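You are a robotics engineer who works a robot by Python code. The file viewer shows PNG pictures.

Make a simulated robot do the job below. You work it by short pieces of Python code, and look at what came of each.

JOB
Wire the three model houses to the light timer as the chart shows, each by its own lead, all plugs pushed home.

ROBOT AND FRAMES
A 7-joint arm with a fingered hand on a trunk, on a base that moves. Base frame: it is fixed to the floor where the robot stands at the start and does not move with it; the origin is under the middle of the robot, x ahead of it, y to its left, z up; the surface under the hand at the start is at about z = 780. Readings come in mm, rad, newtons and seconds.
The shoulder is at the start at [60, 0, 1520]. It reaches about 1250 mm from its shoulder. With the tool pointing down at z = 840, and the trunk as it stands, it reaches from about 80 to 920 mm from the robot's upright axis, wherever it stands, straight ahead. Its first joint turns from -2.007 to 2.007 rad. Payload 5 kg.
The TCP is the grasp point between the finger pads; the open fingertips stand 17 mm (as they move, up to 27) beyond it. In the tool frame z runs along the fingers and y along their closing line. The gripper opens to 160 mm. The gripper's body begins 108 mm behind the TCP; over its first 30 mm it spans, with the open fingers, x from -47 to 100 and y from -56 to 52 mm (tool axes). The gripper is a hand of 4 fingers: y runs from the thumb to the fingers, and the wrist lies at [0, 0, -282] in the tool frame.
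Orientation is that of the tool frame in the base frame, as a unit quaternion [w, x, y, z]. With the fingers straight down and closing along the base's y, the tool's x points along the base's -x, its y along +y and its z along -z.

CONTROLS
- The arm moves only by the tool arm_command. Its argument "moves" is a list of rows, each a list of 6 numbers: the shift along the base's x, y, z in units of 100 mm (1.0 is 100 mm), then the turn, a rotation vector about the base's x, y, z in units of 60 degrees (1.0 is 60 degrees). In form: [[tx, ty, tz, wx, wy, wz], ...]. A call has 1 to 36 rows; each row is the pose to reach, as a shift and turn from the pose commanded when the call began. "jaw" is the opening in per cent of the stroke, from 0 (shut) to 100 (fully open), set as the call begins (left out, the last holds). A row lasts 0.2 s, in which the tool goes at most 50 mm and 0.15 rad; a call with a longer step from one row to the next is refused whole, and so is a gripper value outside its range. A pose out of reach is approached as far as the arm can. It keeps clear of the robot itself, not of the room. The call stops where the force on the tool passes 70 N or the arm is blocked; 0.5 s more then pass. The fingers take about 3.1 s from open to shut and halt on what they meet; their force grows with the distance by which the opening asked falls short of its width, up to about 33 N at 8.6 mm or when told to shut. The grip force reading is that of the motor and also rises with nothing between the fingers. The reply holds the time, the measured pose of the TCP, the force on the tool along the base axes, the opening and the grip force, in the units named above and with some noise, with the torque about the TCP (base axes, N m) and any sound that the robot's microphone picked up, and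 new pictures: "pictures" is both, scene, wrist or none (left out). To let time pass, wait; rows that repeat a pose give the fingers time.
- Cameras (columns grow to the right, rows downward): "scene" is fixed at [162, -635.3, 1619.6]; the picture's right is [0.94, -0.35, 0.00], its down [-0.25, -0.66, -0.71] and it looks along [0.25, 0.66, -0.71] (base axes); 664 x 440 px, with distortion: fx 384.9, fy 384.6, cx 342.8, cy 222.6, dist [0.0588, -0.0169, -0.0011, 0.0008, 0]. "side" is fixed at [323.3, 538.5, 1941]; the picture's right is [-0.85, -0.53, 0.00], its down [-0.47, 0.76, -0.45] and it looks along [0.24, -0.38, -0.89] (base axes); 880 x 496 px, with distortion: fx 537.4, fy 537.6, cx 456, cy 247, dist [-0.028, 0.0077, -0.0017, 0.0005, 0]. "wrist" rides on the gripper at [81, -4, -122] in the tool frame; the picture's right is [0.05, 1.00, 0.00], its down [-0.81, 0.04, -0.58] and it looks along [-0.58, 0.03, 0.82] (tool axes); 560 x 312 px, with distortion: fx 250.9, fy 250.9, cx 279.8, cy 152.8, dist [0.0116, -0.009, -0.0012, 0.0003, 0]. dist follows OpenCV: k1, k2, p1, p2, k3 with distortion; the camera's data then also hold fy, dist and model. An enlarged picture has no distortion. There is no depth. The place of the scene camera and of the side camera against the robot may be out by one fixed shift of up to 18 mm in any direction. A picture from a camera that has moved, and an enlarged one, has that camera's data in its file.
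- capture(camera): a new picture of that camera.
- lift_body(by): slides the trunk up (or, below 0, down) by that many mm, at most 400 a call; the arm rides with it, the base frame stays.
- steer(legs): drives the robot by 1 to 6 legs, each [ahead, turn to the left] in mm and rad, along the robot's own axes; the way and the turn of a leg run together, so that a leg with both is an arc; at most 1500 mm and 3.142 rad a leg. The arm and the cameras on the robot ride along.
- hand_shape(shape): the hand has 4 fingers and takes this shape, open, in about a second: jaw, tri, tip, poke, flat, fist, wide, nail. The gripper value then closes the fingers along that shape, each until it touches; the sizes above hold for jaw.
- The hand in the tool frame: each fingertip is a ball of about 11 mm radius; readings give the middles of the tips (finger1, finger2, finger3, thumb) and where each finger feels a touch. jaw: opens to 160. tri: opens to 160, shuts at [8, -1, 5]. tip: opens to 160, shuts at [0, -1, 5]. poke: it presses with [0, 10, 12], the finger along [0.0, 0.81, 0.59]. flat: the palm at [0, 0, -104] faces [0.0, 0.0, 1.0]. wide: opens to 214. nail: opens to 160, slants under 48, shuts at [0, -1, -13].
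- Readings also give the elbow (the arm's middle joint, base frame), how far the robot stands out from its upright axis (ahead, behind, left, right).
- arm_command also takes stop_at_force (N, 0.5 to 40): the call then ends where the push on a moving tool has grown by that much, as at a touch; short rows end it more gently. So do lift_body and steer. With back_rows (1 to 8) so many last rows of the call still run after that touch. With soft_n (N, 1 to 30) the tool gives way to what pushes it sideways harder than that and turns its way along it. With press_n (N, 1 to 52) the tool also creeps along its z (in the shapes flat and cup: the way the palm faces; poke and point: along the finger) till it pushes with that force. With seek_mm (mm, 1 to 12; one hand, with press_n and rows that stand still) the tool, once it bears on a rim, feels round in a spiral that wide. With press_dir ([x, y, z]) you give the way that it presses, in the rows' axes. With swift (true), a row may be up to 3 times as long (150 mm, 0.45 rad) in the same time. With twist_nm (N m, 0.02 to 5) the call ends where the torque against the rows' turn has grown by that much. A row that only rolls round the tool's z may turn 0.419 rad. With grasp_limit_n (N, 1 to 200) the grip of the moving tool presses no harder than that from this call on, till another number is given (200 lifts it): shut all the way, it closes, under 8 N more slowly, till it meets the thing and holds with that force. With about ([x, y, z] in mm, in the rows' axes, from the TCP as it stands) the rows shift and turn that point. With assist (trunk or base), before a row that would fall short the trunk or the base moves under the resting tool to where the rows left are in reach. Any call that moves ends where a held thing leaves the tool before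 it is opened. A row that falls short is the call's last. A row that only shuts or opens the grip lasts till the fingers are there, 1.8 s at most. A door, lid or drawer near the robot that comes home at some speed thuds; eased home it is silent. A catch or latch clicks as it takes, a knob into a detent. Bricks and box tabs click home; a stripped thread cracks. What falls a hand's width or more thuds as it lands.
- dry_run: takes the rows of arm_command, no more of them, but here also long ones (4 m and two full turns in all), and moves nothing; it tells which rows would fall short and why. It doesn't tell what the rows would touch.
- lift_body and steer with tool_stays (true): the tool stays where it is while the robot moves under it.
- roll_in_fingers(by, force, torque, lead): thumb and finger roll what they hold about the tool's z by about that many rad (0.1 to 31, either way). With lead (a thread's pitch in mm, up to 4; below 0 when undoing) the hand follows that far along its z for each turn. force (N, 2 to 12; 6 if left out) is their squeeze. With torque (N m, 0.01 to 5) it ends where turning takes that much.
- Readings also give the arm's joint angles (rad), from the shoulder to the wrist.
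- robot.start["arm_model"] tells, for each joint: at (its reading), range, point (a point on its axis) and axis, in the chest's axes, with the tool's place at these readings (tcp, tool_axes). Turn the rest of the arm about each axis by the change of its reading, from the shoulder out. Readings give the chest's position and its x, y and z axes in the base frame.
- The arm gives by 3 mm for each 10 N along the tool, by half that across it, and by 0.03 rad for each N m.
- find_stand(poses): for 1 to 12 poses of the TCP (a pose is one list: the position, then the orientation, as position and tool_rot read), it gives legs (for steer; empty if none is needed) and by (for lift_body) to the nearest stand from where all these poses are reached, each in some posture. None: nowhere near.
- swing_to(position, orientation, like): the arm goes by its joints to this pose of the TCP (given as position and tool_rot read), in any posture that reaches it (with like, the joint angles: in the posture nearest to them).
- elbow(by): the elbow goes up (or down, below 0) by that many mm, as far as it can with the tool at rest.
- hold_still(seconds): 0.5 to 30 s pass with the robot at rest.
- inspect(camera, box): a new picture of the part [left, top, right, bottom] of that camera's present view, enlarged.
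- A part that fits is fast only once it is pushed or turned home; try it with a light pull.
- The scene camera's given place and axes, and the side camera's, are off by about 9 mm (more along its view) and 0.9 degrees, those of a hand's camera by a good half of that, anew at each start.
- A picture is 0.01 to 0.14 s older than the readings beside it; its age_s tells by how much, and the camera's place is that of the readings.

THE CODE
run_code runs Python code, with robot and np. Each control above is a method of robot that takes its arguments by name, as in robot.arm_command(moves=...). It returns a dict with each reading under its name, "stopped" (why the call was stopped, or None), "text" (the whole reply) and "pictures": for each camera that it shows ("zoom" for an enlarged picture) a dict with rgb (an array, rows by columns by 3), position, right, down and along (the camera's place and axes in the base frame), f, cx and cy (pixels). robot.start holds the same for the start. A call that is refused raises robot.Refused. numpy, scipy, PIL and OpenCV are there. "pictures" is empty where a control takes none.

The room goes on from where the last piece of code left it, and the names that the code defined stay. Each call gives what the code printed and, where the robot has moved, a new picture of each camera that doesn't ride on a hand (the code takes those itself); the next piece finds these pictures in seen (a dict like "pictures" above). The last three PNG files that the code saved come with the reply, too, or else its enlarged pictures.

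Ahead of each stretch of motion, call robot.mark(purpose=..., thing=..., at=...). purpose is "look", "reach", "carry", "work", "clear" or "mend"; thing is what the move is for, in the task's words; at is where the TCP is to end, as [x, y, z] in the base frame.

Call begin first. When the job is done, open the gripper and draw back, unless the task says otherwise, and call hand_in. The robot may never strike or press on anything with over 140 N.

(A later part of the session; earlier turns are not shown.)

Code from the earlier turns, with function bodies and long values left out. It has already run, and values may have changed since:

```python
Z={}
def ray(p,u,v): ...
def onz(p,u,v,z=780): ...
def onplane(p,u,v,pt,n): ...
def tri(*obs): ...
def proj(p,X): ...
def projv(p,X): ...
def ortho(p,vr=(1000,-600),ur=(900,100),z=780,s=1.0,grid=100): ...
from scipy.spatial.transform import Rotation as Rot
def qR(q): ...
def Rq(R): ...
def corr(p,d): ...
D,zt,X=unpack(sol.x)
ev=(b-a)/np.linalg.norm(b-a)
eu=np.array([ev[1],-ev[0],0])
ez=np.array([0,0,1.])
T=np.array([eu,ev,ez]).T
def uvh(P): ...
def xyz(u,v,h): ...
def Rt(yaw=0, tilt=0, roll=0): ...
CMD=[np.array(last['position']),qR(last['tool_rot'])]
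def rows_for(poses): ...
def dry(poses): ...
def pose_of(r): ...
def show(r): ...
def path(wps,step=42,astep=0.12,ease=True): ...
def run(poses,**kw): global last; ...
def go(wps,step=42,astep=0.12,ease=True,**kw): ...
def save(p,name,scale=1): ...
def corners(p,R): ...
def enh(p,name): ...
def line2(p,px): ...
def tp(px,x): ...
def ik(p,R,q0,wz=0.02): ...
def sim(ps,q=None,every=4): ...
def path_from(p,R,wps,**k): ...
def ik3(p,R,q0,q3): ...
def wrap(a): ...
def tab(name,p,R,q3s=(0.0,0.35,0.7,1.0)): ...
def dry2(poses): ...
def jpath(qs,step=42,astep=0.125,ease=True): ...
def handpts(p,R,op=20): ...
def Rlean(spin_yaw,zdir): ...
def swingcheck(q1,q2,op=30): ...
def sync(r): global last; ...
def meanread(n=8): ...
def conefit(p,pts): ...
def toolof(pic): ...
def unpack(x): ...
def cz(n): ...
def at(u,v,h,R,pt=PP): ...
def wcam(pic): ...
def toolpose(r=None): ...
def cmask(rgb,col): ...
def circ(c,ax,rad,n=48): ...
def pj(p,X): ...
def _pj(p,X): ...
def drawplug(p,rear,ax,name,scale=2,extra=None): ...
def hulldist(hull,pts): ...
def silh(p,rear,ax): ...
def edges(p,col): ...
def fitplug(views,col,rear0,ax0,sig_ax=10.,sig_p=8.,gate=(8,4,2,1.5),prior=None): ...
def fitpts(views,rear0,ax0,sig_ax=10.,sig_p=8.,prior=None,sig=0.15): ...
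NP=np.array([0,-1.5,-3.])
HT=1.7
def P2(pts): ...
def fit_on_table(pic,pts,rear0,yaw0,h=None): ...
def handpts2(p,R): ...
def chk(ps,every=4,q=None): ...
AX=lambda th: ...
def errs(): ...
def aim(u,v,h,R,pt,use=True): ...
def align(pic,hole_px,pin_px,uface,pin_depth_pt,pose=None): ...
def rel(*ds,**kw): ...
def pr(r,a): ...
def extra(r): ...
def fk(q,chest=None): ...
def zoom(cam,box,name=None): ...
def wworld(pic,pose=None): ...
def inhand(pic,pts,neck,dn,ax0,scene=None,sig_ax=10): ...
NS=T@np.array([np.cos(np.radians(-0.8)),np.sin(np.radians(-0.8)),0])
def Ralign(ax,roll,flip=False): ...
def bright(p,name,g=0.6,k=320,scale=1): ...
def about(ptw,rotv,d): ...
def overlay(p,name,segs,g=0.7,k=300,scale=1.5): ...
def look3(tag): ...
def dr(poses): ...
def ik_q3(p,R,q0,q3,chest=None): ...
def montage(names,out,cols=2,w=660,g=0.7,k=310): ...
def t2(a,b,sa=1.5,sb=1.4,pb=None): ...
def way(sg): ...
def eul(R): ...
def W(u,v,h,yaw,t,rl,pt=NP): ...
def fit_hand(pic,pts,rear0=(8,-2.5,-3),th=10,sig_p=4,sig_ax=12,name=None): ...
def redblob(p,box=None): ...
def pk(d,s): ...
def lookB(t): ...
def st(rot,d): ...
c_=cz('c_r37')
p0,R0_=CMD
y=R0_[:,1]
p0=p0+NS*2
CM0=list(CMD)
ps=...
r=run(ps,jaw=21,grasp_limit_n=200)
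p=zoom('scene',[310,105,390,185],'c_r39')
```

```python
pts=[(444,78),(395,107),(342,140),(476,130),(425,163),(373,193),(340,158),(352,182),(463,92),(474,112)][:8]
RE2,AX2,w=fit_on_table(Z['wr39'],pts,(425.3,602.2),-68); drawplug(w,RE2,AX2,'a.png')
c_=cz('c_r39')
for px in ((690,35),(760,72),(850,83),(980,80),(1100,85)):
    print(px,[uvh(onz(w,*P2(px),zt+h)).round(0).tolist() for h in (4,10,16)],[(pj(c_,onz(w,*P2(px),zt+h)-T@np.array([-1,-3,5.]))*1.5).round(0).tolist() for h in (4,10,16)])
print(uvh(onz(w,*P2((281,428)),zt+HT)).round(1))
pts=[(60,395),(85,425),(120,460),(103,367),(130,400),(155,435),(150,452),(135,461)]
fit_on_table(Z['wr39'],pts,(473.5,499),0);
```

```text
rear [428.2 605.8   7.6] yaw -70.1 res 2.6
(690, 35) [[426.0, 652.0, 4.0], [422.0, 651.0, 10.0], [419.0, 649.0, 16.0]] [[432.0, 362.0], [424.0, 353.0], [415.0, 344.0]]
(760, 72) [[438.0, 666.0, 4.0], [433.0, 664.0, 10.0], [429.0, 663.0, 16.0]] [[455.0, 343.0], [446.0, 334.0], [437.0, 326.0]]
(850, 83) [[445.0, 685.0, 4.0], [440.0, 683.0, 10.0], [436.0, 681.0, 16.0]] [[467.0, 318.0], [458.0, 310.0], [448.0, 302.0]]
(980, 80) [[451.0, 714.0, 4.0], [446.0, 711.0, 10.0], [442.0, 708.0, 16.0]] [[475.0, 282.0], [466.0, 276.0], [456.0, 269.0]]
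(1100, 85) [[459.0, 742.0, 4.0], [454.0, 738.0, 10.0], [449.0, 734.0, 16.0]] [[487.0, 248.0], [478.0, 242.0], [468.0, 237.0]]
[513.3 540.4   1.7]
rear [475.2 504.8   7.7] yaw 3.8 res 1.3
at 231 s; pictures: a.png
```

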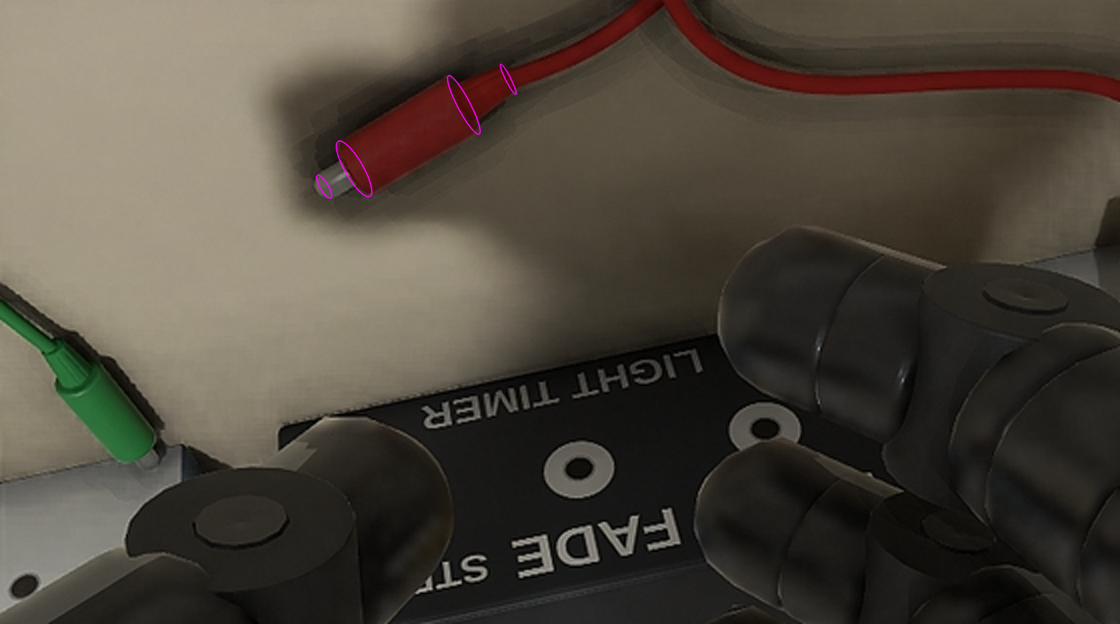

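```python
tg=np.array([425.3,603.0])+9.5*np.array([np.cos(np.radians(-70)),np.sin(np.radians(-70))])
robot.mark(purpose='reach',thing='red lead, second plug',at=list(xyz(*tg,5)))
r=robot.hand_shape(shape='nail'); last=r; show(r)
Rr=Rt(-18,14,4.0)
pg,Rg=aim(tg[0],tg[1],HT+26,Rr,NP)
ps=path([(pg,Rg)],step=8.5); print(len(ps)); chk(ps,every=6)
r=run(ps,jaw=23); print(extra(r))
p=zoom('wrist',[200,80,380,190],'wr40'); bright(p,'a.png',0.7,290,2)
p=zoom('scene',[310,105,390,185],'c_r40'); bright(p,'b.png',0.8,280,1.5)
p=zoom('side',[290,350,420,450],'s_r40'); bright(p,'c.png',0.7,300,1.3)
```

```text
t 231.7 stop None uvh [420.3 610.4 118.6] F [-0.8  0.4  0.1] Tq [ 0.02 -0.03  0.  ] open 159.1 ff 0.0 q [-0.244, 1.395, 0.757, 1.752, 1.182, -0.937, -2.007] elbow [468. 303. 716.]
13
0 [422. 611. 111.] [-0.25  1.41  0.75  1.74  1.18 -0.93 -2.01] 0.0 u 266.0 479.0 elb [467. 304. 710.]
6 [427. 604.  62.] [-0.25  1.49  0.74  1.64  1.26 -0.91 -2.07] 0.0 u 286.0 494.0 elb [470. 304. 669.]
12 [432. 597.  21.] [-0.24  1.56  0.74  1.54  1.33 -0.89 -2.13] 0.0 u 297.0 506.0 elb [470. 303. 632.]
t 234.8 stop None uvh [431.2 594.6  23.6] F [ 0.1 -0.5 -0.2] Tq [-0.   -0.02 -0.04] open 37.3 ff 0.1 q [-0.236, 1.548, 0.745, 1.559, 1.332, -0.894, -2.128] elbow [471. 297. 633.]
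   cmd-meas [ 0.6  2.8 -3. ] [ 0.08 -0.05 -0.07]
['fingertips: [[29.2, 123.8, -14.1], [0.1, 28.0, -12.4], [-30.5, 125.1, -15.3], [0.2, -33.5, -13.9]]']
at 235 s; pictures: scene, side, a.png, b.png, c.png
```

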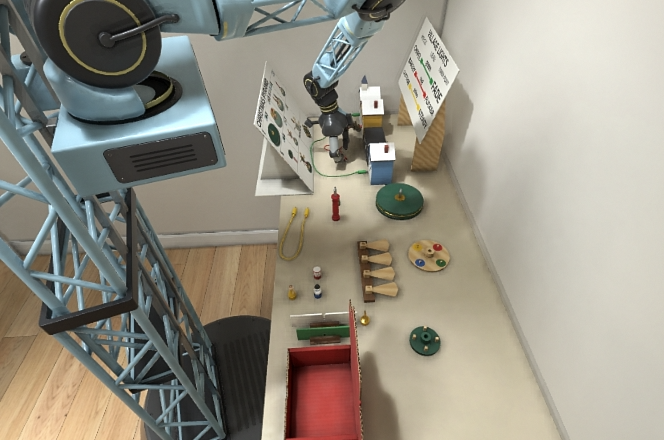

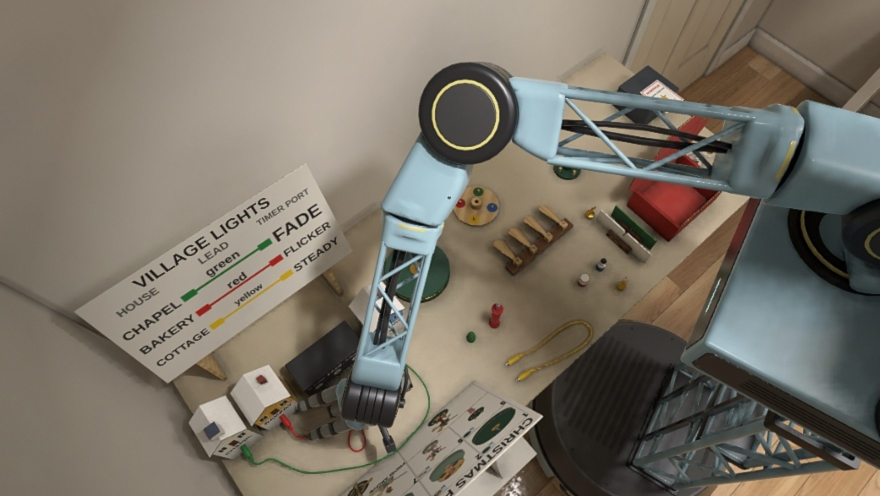

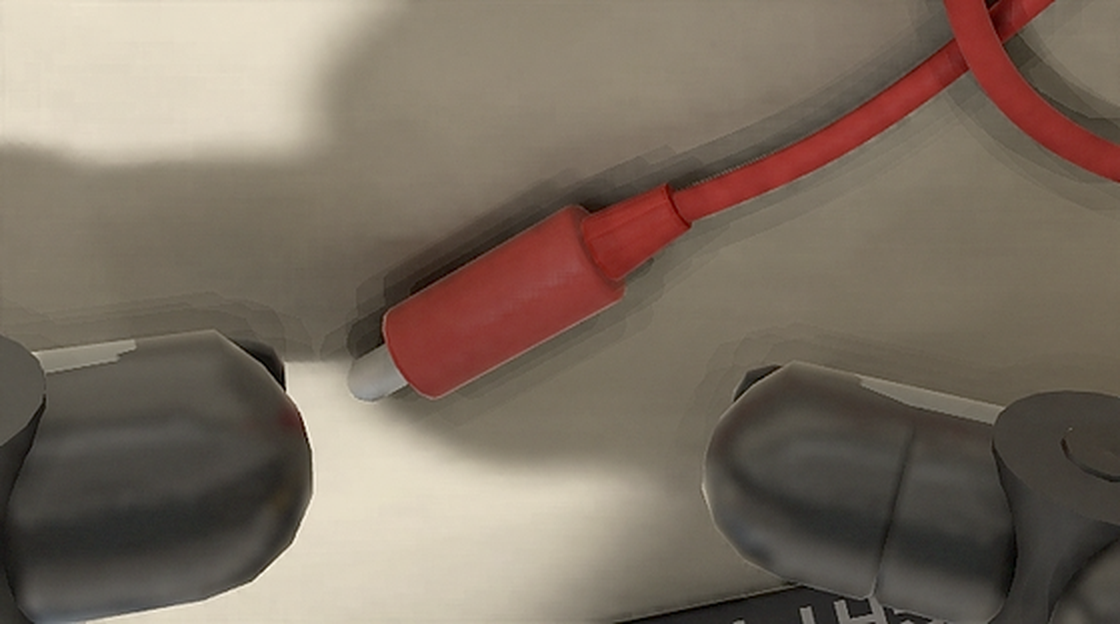

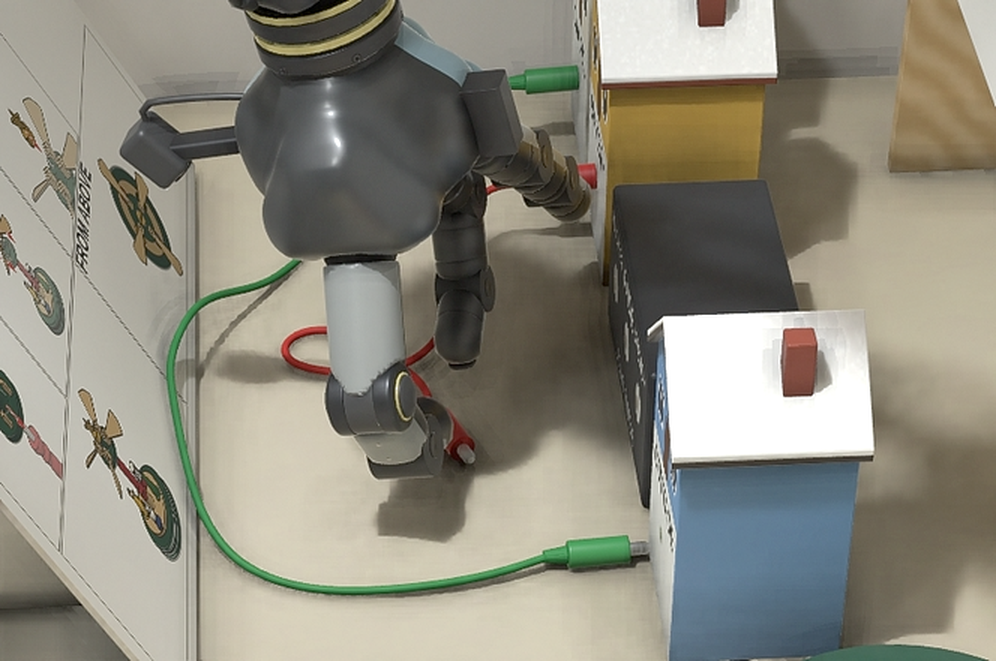

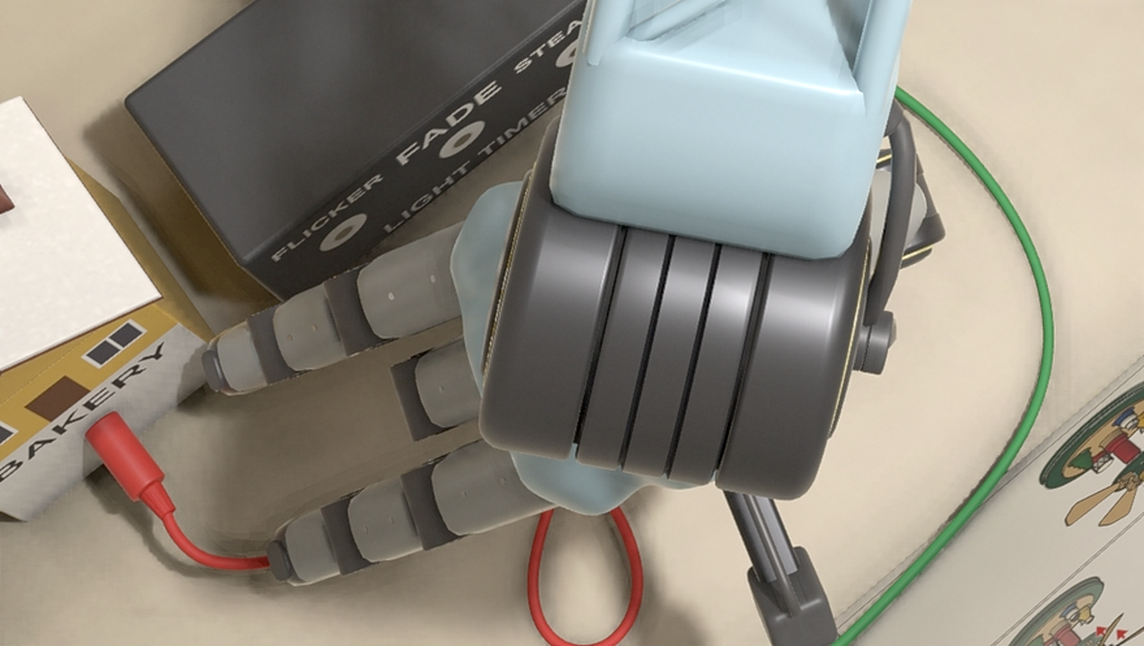

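```python
pts=[(566,208),(480,259),(388,313),(622,297),(530,347),(436,397),(385,335),(400,373),(420,393)]
RE2,AX2,w=fit_on_table(Z['wr40'],pts,(425.3,603),-70)
p,R=toolpose(); tg=uvh(RE2+AX2*9.5); d=np.r_[tg[:2],HT+4.8]-uvh(p+R@NP); print(d.round(1))
r=rel(d,step=9); print(extra(r))
r=run([tuple(CMD)]*2,press_n=2,press_dir=[0,0,-1]); print(extra(r))
p=zoom('wrist',[200,90,380,200],'wr41'); bright(p,'a.png',0.7,290,2)
r=run([tuple(CMD)],jaw=9); print(extra(r))
p=zoom('wrist',[200,90,380,200],'wr42'); bright(p,'b.png',0.7,290,2)
```

```text
rear [427.4 605.4   7.6] yaw -68.5 res 2.3
[  0.8   3.5 -20.1]
t 236.0 stop None uvh [432.9 597.6   3.5] F [ 0.7 -0.6  2.8] Tq [-0.08  0.05  0.01] open 36.4 ff 0.0 q [-0.251, 1.581, 0.733, 1.515, 1.326, -0.881, -2.138] elbow [468. 304. 618.]
   cmd-meas [-0.3  3.3 -3. ] [ 0.08 -0.05 -0.07]
['fingertips: [[30.2, 123.3, -13.0], [0.1, 28.0, -12.4], [-30.5, 125.1, -15.3], [-0.4, -31.9, -14.2]]', 'touch: [-, -, -, [8.8, -31.5, -1.9]]']
t 236.6 stop None uvh [432.8 597.7   3.4] F [0.8 0.6 3.2] Tq [-0.06  0.02  0.06] open 36.4 ff 0.1 q [-0.251, 1.581, 0.733, 1.515, 1.328, -0.881, -2.138] elbow [468. 304. 618.]
   cmd-meas [0. 0. 0.] [0. 0. 0.]
['mean force: [0.17, -0.86, 3.35]', 'fingertips: [[30.2, 123.3, -13.0], [0.1, 28.0, -12.4], [-30.5, 125.1, -15.3], [-0.4, -31.9, -14.2]]', 'touch: [-, -, -, [8.2, -32.1, -1.9]]']
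t 237.9 stop None uvh [433.  598.8   3.3] F [-0.5 -0.4  3.4] Tq [0.16 0.01 0.02] open 8.2 ff 5.3 q [-0.251, 1.581, 0.733, 1.517, 1.321, -0.88, -2.131] elbow [468. 304. 618.]
   cmd-meas [-0.3 -1.1  0.1] [-0.22  0.07 -0.03]
['mean force: [0.09, -0.14, 1.69]', 'fingertips: [[29.6, 114.2, -6.0], [0.4, 9.0, -14.7], [-30.2, 112.6, -5.4], [-0.2, -20.5, -15.2]]', 'touch: [[33.0, 114.7, 2.4], [-1.0, 2.4, -6.8], -, [-1.7, -11.0, -5.0]]']
at 238 s; pictures: scene, side, a.png, b.png
```

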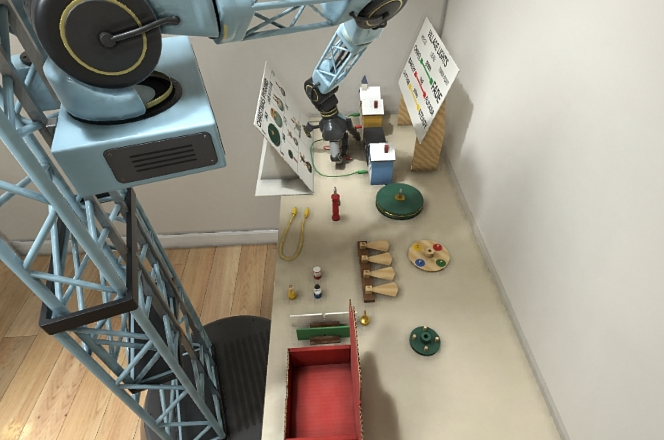

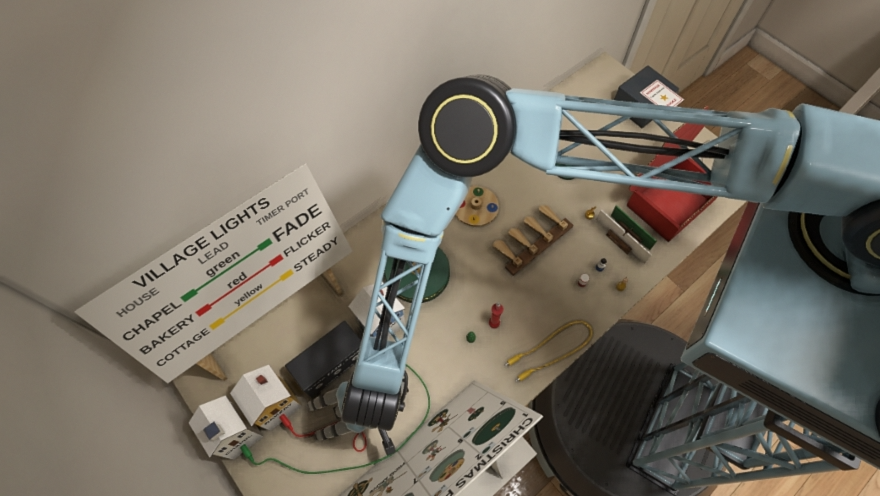

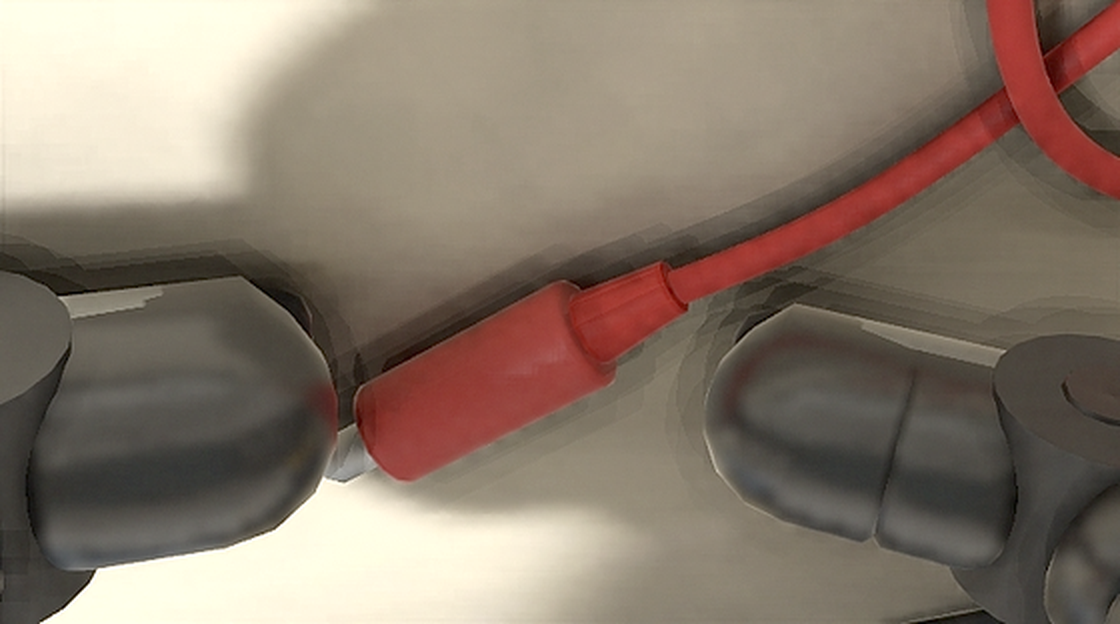

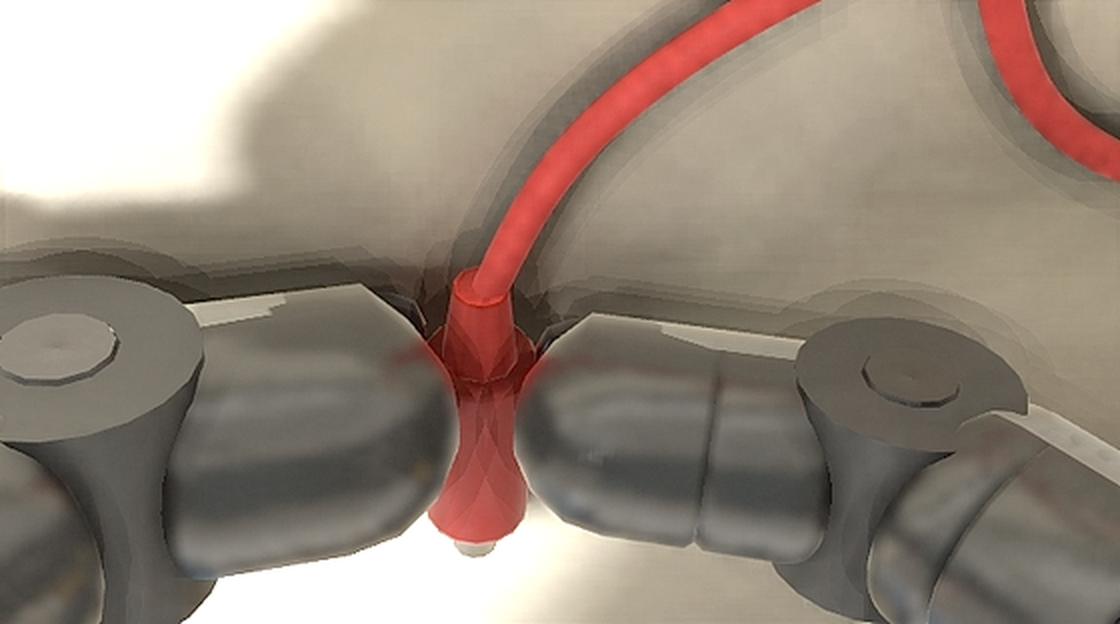

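```python
pts=[(428,365),(536,365),(443,330),(520,330),(429,512),(527,505),(445,535),(478,543),(512,533)]
rear,ax,w=fit_on_table(Z['wr42'],pts,uvh(toolpose()[0])[:2]+np.array([-4,-2]),-18); drawplug(w,rear,ax,'a.png')
p,R=Z['wr42']['pose']; print((R.T@(rear-p)).round(1))
pts=[(420,325),(561,335),(440,296),(548,305),(428,548),(535,525),(460,565),(490,566),(520,553)]
rear_,ax_,w=fit_on_table(Z['wr3'],pts,(476,-175),172); p,R=Z['wr3']['pose']; print((R.T@(rear_-p)).round(1))
```

```text
rear [432.  593.7   4.4] yaw -17.3 res 10.9
[-1.  -4.5 -1.1]
rear [ 475.4 -173.5    5.9] yaw 171.0 res 5.9
[ 5.1 -2.6 -4.5]
at 238 s; pictures: a.png
```

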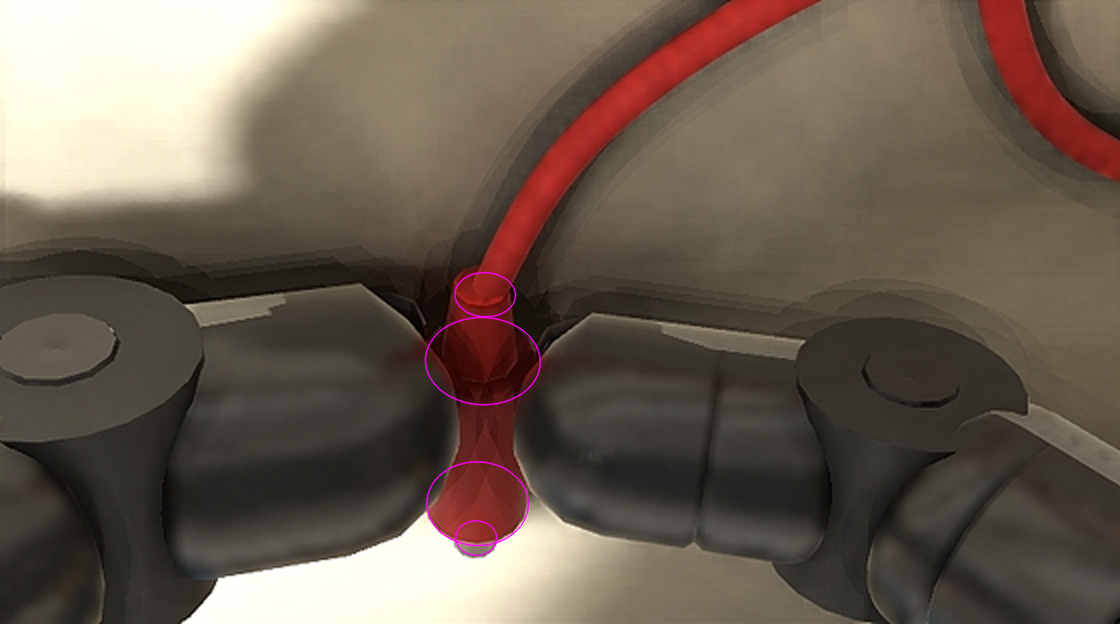

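```python
p0,R0_=CMD; f=T@np.array([np.cos(np.radians(-18)),np.sin(np.radians(-18)),0]); y=R0_[:,1]
pw=p0+R0_@NP; dR=Rot.from_rotvec([0,0,np.radians(3)]).as_matrix()
p1=pw+dR@(p0-pw)+f*5.2-y*2.0+ez*0.4
r=run([(p0+ez*0.6,R0_),(p0+ez*1.0+f*1.5,R0_),(p1+ez*0.6,dR@R0_),(p1,dR@R0_)],jaw=12); print(extra(r))
r=run([tuple(CMD)]*3,press_n=3,press_dir=[0,0,-1],jaw=0,grasp_limit_n=8); print(extra(r))
p=zoom('wrist',[220,100,360,190],'wr43'); bright(p,'a.png',0.7,290,2)
```

```text
t 240.3 stop None uvh [435.5 595.8   3. ] F [0.1 0.  0. ] Tq [ 0.01 -0.01 -0.06] open 18.0 ff 0.2 q [-0.244, 1.574, 0.724, 1.524, 1.314, -0.86, -2.18] elbow [469. 304. 618.]
   cmd-meas [ 1.5 -1.6  0.7] [-0.05  0.01 -0.15]
['fingertips: [[29.6, 125.1, -14.6], [0.0, 19.7, -11.9], [-30.1, 124.3, -14.8], [-0.6, -22.2, -13.7]]']
t 242.4 stop None uvh [436.6 597.4   2.7] F [0.5 1.  3.2] Tq [ 0.49  0.02 -0.03] open 4.5 ff 7.6 q [-0.241, 1.574, 0.723, 1.531, 1.3, -0.852, -2.162] elbow [470. 302. 623.]
   cmd-meas [0. 0. 0.] [0. 0. 0.]
['mean force: [0.62, 0.92, 3.91]', 'fingertips: [[29.6, 111.6, -5.8], [0.4, 12.1, -12.0], [-30.1, 96.5, 3.0], [-0.5, -15.6, -14.4]]', 'touch: [[31.9, 110.9, 4.1], [-1.6, 4.3, -4.3], -, [-3.6, -6.9, -4.2]]']
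at 242 s; pictures: scene, side, a.png
```

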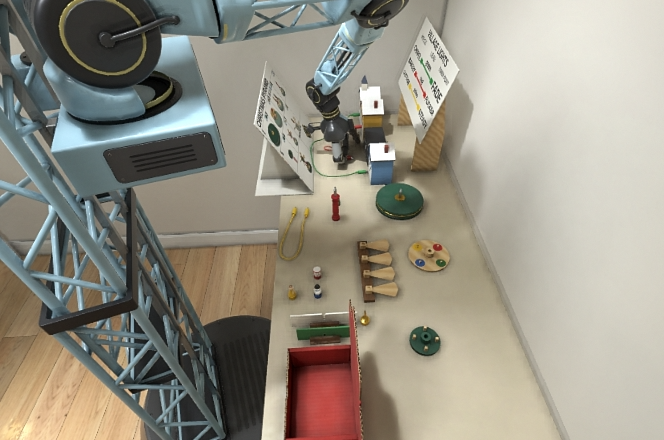

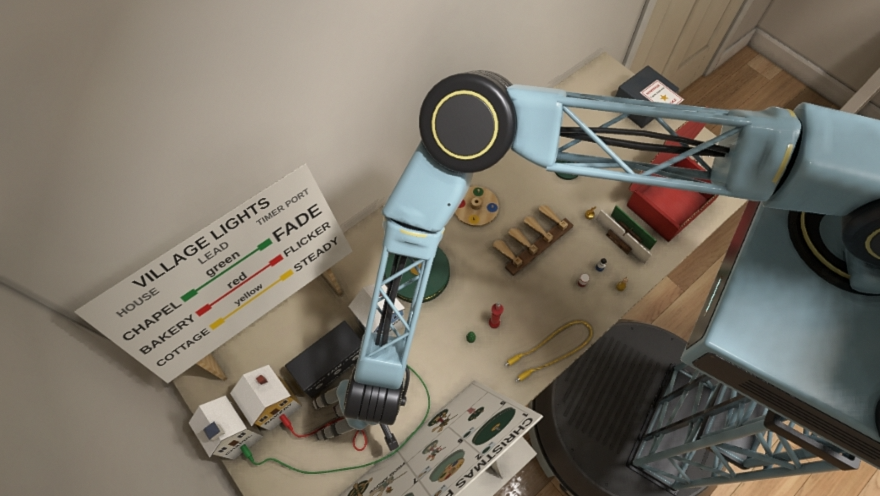

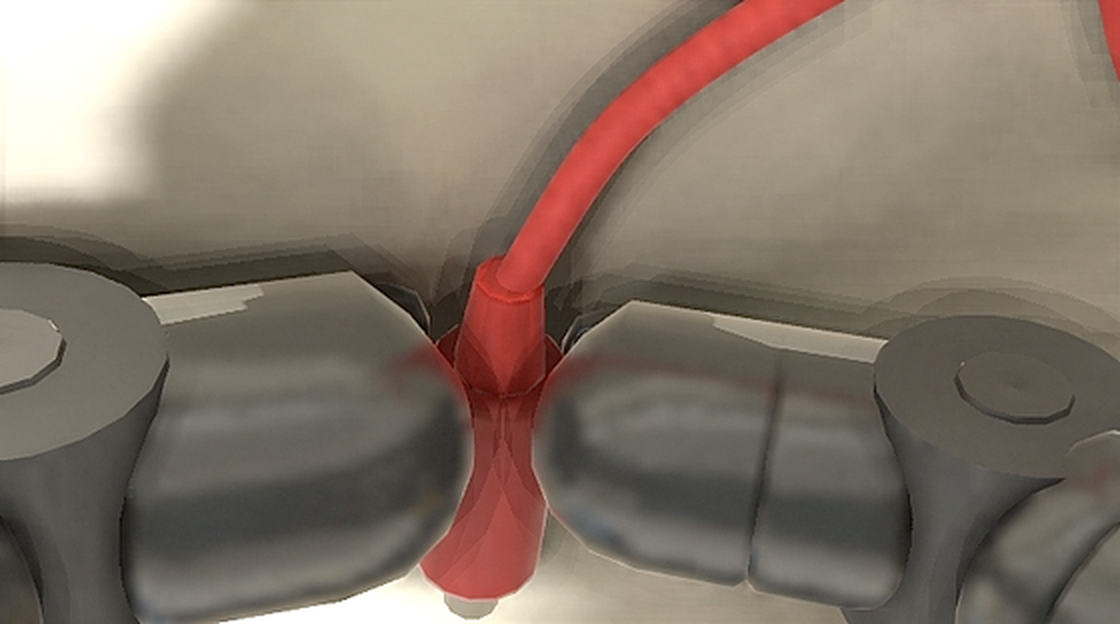

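```python
p0,R0_=CMD
robot.mark(purpose='carry',thing='red lead, second plug',at=list(xyz(474,616,35)))
r=run([(p0+ez*k,R0_) for k in (5,12,20)]); print(extra(r))
p=zoom('wrist',[220,100,360,190],'wr44'); bright(p,'a.png',0.7,290,2)
```

```text
t 243.4 stop None uvh [436.1 594.3  20.7] F [-0.6  0.  -0.2] Tq [ 0.06 -0.01 -0.02] open 4.4 ff 8.5 q [-0.236, 1.543, 0.73, 1.555, 1.328, -0.867, -2.178] elbow [473. 299. 636.]
   cmd-meas [0.5 3.1 2. ] [ 0.56 -0.17 -0.07]
['fingertips: [[30.3, 97.9, 4.3], [0.4, 12.1, -12.0], [-29.6, 94.8, 4.2], [-0.5, -15.6, -14.4]]', 'touch: [-, [-1.1, 3.6, -5.4], -, [-4.4, -6.9, -3.8]]']
at 243 s; pictures: scene, side, a.png
```

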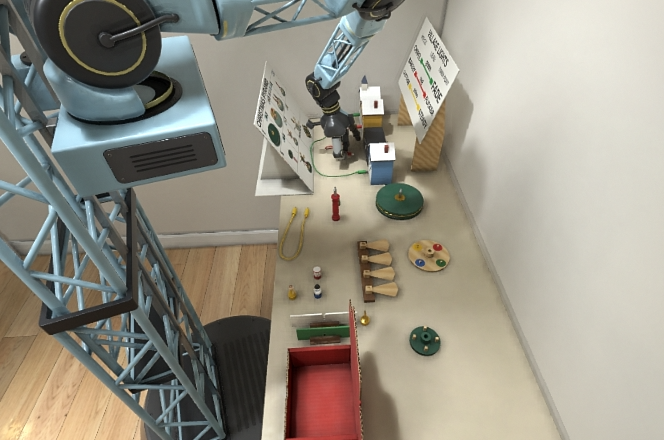

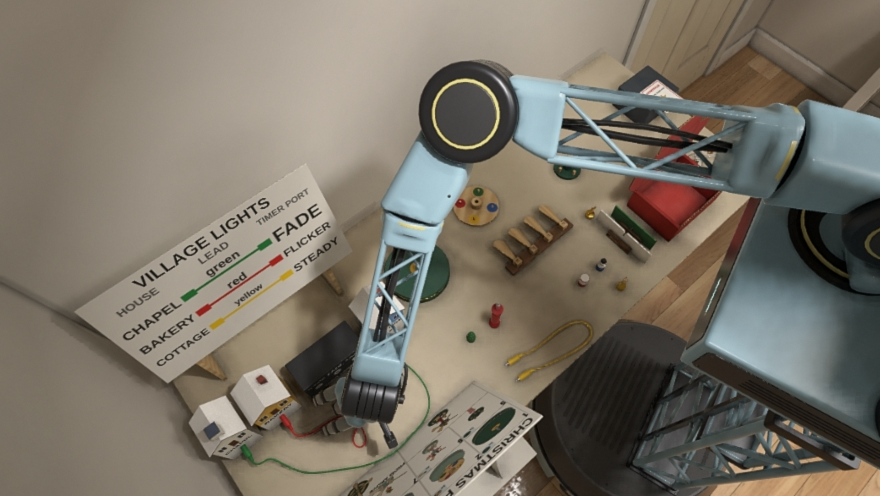

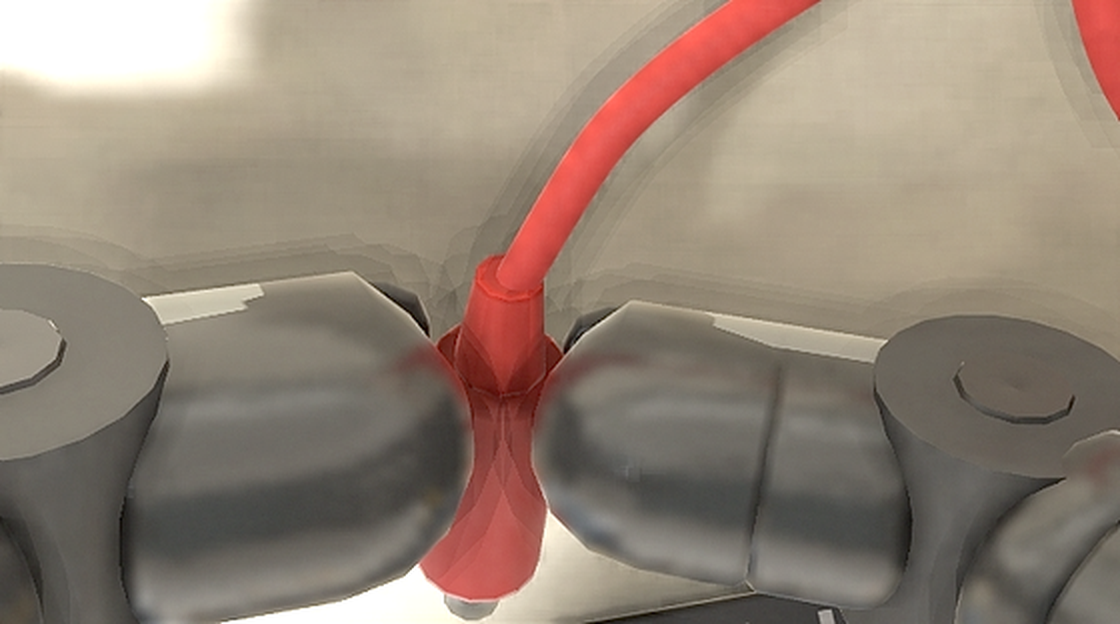

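```python
rear,ax=fit_hand(Z['wr44'],[(439,345),(563,347),(455,326),(548,335),(422,570),(541,558),(545,515),(440,593),(480,600),(520,592)],rear0=(0,-1.6,-2),th=13,name='a.png')
w=wcam(Z['wr44']); rear=w['position']+(rear-w['position'])*0.967; print(rear)
PINB=rear+ax*32.5; print(PINB)
HK=np.array([511.3,659.5,37.5])
Rk=Rt(7.2,13,16); print('plug dir',T.T@Rk@ax)
def idle(p,R): return [uvh(p+R@np.array(t)).round(0).tolist() for t in ((-30,95,4),(30,97,4),(0,-44,-15))]
print(idle(at(HK[0]+0.7,HK[1],HK[2],Rk,PINB),Rk))
tgt=aim(HK[0]-11,HK[1]-1.3,HK[2],Rk,PINB)
ps=path([(CMD[0]+T@np.array([8,22,20.]),Rt(-5,13.5,11)),(tgt[0]-NS*10+ez*5-ev*8,Rt(6,13,16)),tgt],step=16,astep=0.09)
for k in ps: print(uvh(k[0]).round(0),idle(*k))
```

```text
rear [-1.  -1.4 -0.5] theta 11.2 skew -2.2 z at x=-3 -0.1 tip [-36.2  -2.7   6.5] res 1.4
[ 1.88 -1.54 -4.49]
[-29.98  -2.76   1.82]
plug dir [1.   0.08 0.02]
[[501.0, 753.0, 62.0], [442.0, 752.0, 50.0], [485.0, 613.0, 35.0]]
[438. 601.  29.] [[488.0, 686.0, 43.0], [432.0, 703.0, 29.0], [424.0, 558.0, 39.0]]
[441. 611.  40.] [[485.0, 699.0, 57.0], [428.0, 711.0, 44.0], [431.0, 566.0, 47.0]]
[446. 622.  43.] [[482.0, 712.0, 65.0], [424.0, 721.0, 51.0], [439.0, 576.0, 48.0]]
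[451. 637.  42.] [[480.0, 729.0, 67.0], [422.0, 733.0, 54.0], [448.0, 590.0, 46.0]]
[458. 651.  40.] [[480.0, 744.0, 69.0], [422.0, 744.0, 56.0], [459.0, 604.0, 43.0]]
[466. 658.  37.] [[485.0, 752.0, 67.0], [427.0, 751.0, 54.0], [468.0, 612.0, 39.0]]
[470. 661.  35.] [[489.0, 755.0, 65.0], [430.0, 753.0, 52.0], [473.0, 615.0, 36.0]]
at 243 s; pictures: a.png
```

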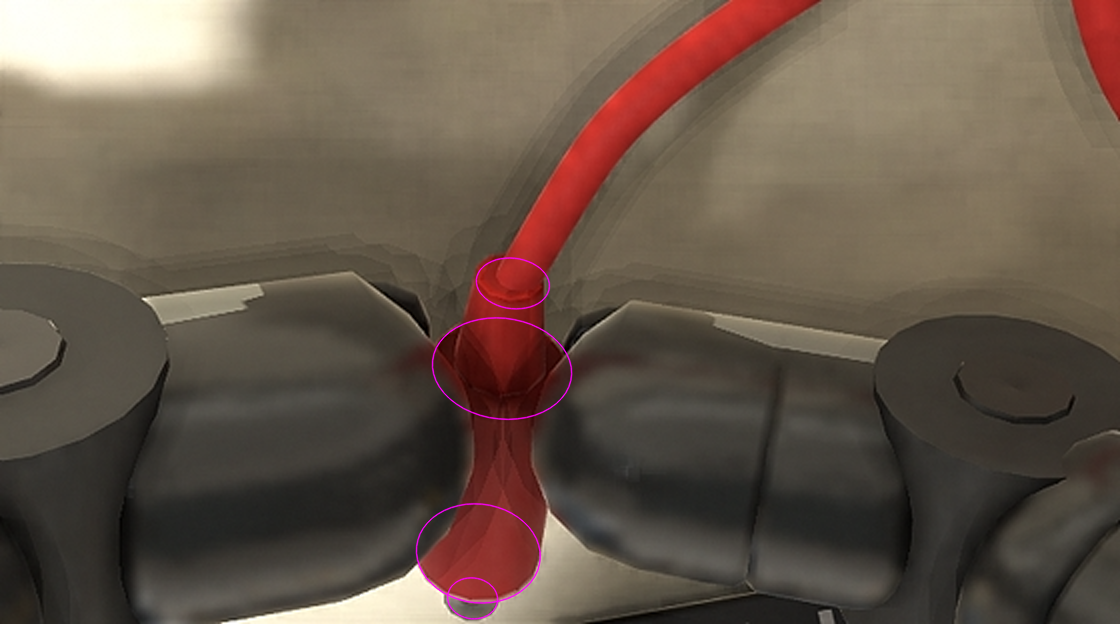

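```python
Rk=Rt(8.5,12.5,17)
tgt=aim(HK[0]-10.5,HK[1]-0.3,HK[2],Rk,PINB)
ps=path([(CMD[0]+T@np.array([8,22,20.]),Rt(-5,13.5,11)),(tgt[0]-NS*10+ez*5-ev*8,Rt(6,13,16)),tgt],step=16,astep=0.09)
robot.mark(purpose='carry',thing='red plug to FLICKER',at=list(tgt[0]+NS*12))
r=run(ps); print(extra(r))
p=zoom('wrist',[250,165,310,205],'wr45'); bright(p,'a.png',0.7,320,2)
p=zoom('scene',[346,128,378,152],'c_r45'); bright(p,'b.png',0.7,300,1.5)
p=zoom('side',[285,380,345,425],'s_r45'); bright(p,'c.png',0.7,300,1.3)
```

```text
t 245.3 stop None uvh [471.8 662.2  35.4] F [ 0.4 -0.2  0. ] Tq [-0.01 -0.    0.  ] open 4.2 ff 7.8 q [-0.18, 1.52, 0.702, 1.529, 1.14, -0.536, -2.443] elbow [487. 275. 646.]
   cmd-meas [-1.2 -0.6 -0.2] [ 0.84 -0.13 -0.17]
['fingertips: [[29.5, 97.7, 3.1], [0.4, 12.1, -12.0], [-29.6, 94.8, 4.2], [-0.5, -15.6, -14.4]]', 'touch: [-, [-1.1, 4.1, -3.6], -, [-3.8, -6.6, -5.3]]']
at 245 s; pictures: scene, side, a.png, b.png, c.png
```

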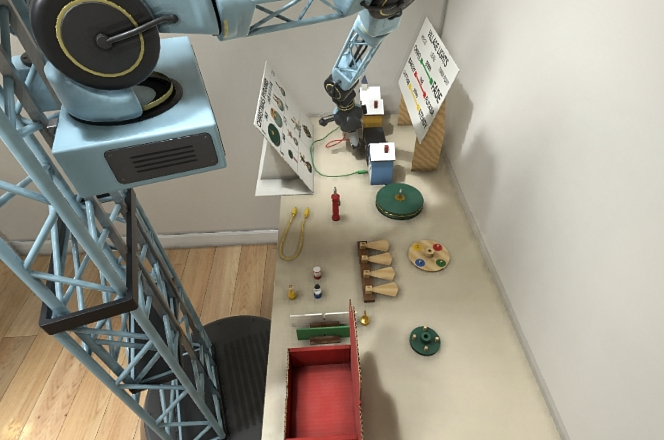

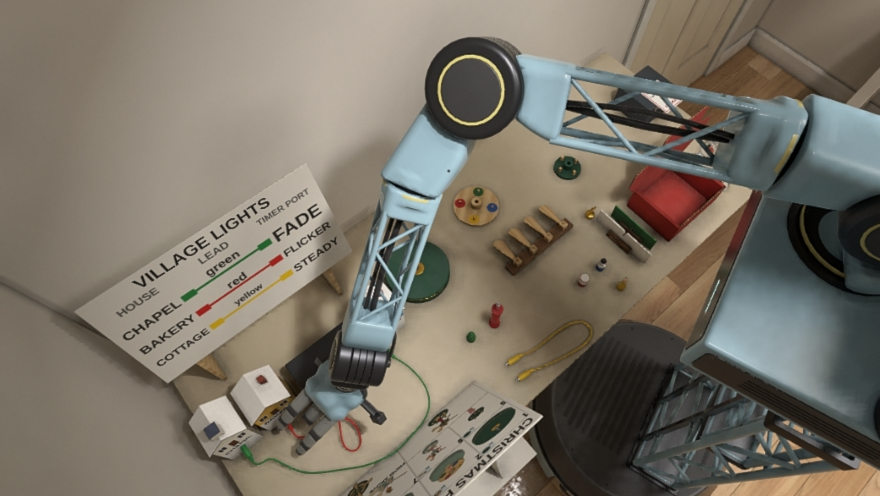

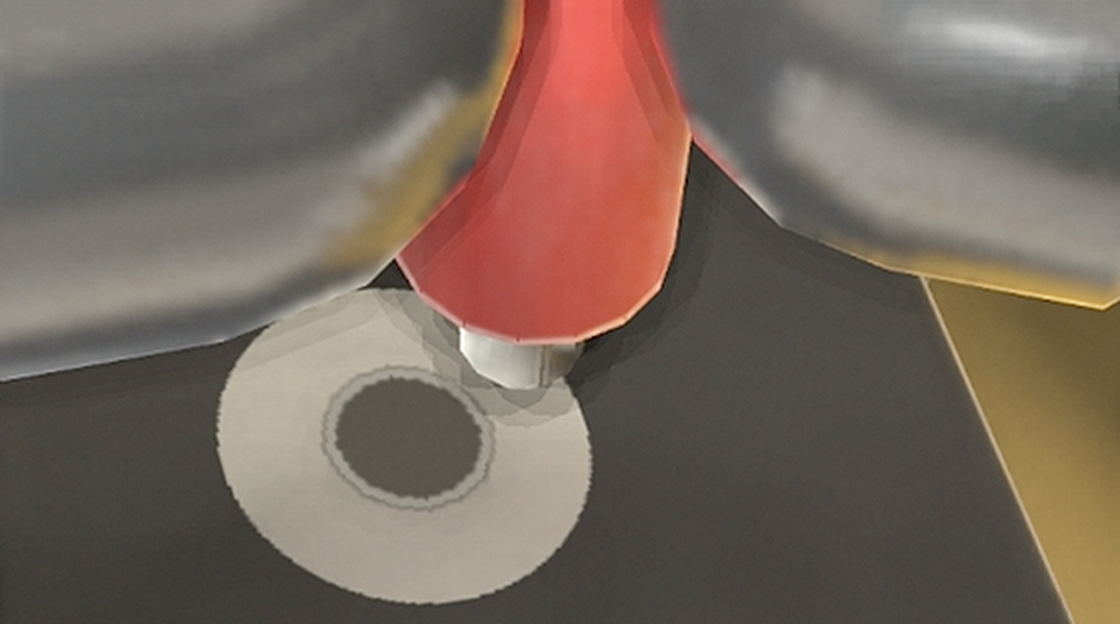

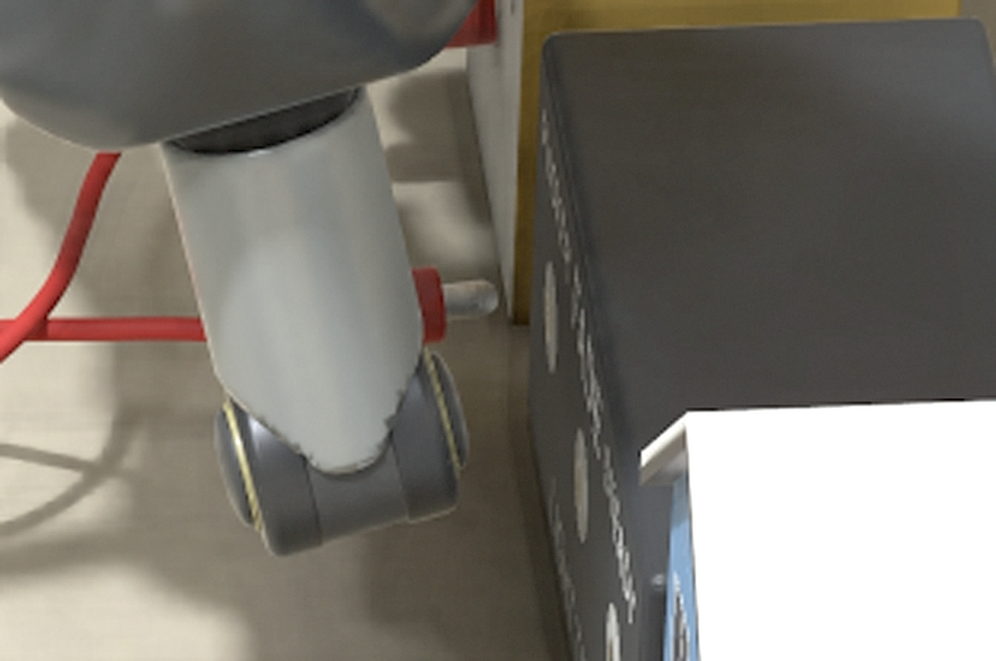

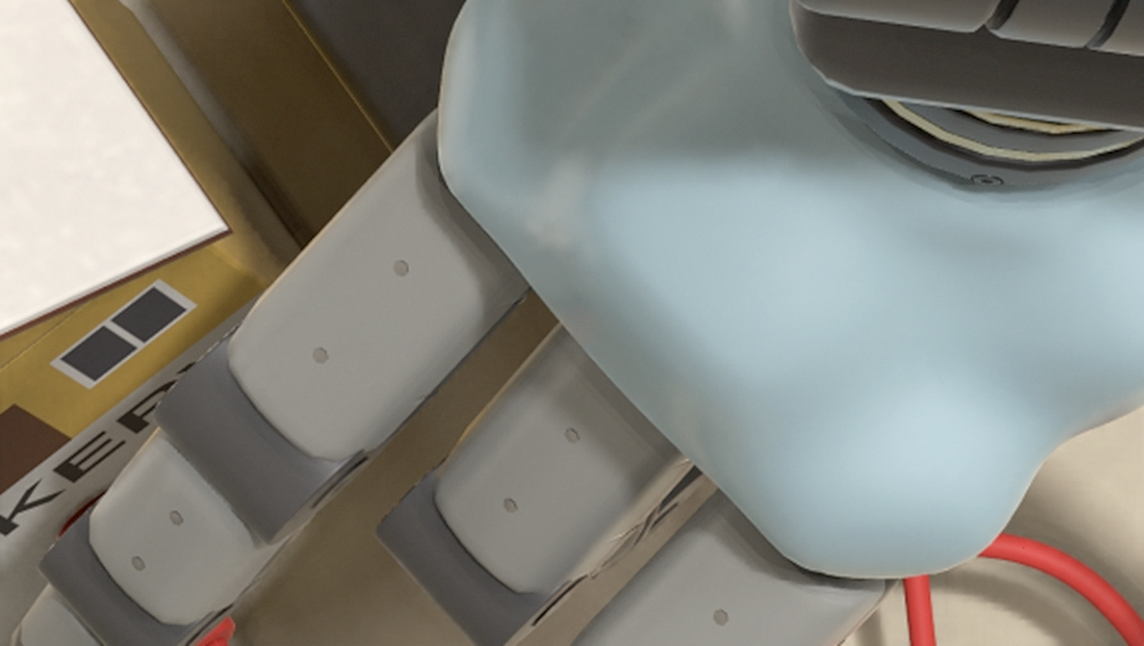

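```python
def delta_ws(wn,cn,hw,pw_,hc,pc,sc=1.5):
    w=wworld(Z[wn]); c_=cz(cn)
    H_,r1=tri((w,*P2(hw)),(c_,hc[0]/sc,hc[1]/sc)); P_,r2=tri((w,*P2(pw_)),(c_,pc[0]/sc,pc[1]/sc))
    print('hole',uvh(H_).round(1),np.round(r1,1),'pin',uvh(P_).round(1),np.round(r2,1),'delta',(T.T@(H_-P_)).round(1)); return T.T@(H_-P_)
d=delta_ws('wr45','c_r45',(408,437),(521,327),(551,316),(481,297))
align(Z['wr45'],(408,437),(521,327),511.3,PINB,Z['wr45']['pose']);
```

```text
hole [511.3 659.5  35.2] [1.7 1.7] pin [500.6 662.2  37.5] [1.7 1.7] delta [10.7 -2.7 -2.3]
hole [511.3 660.1  37. ] pin ball [500.5 662.7  39.3] tool [-29.8  -2.6   2. ] delta [10.8 -2.6 -2.3]
at 245 s; pictures: none, as the robot has not moved
```

```python
r=rel((4,-2.65,-2.3),(7,-2.7,-2.3),(14.0,-2.8,-2.3),step=2.0,ease=False,grasp_limit_n=13); print(extra(r))
p=zoom('wrist',[250,165,310,205],'wr46'); bright(p,'a.png',0.7,320,2)
p=zoom('scene',[346,128,378,152],'c_r46'); bright(p,'b.png',0.7,300,1.5)
```

```text
t 247.4 stop None uvh [481.9 659.2  32.5] F [-5.6  0.7 -0.6] Tq [-0.02 -0.01  0.03] open 2.2 ff 12.6 q [-0.164, 1.529, 0.702, 1.511, 1.15, -0.524, -2.475] elbow [492. 270. 642.]
   cmd-meas [ 2.7 -0.5  0.4] [ 0.73 -0.21 -0.32]
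['fingertips: [[29.5, 97.7, 3.1], [-0.6, 11.3, -11.1], [-30.2, 94.2, 3.6], [-0.2, -16.0, -12.6]]', 'touch: [-, [-4.0, 4.4, -3.5], -, [-2.3, -7.7, -3.9]]']
at 248 s; pictures: scene, side, a.png, b.png
```

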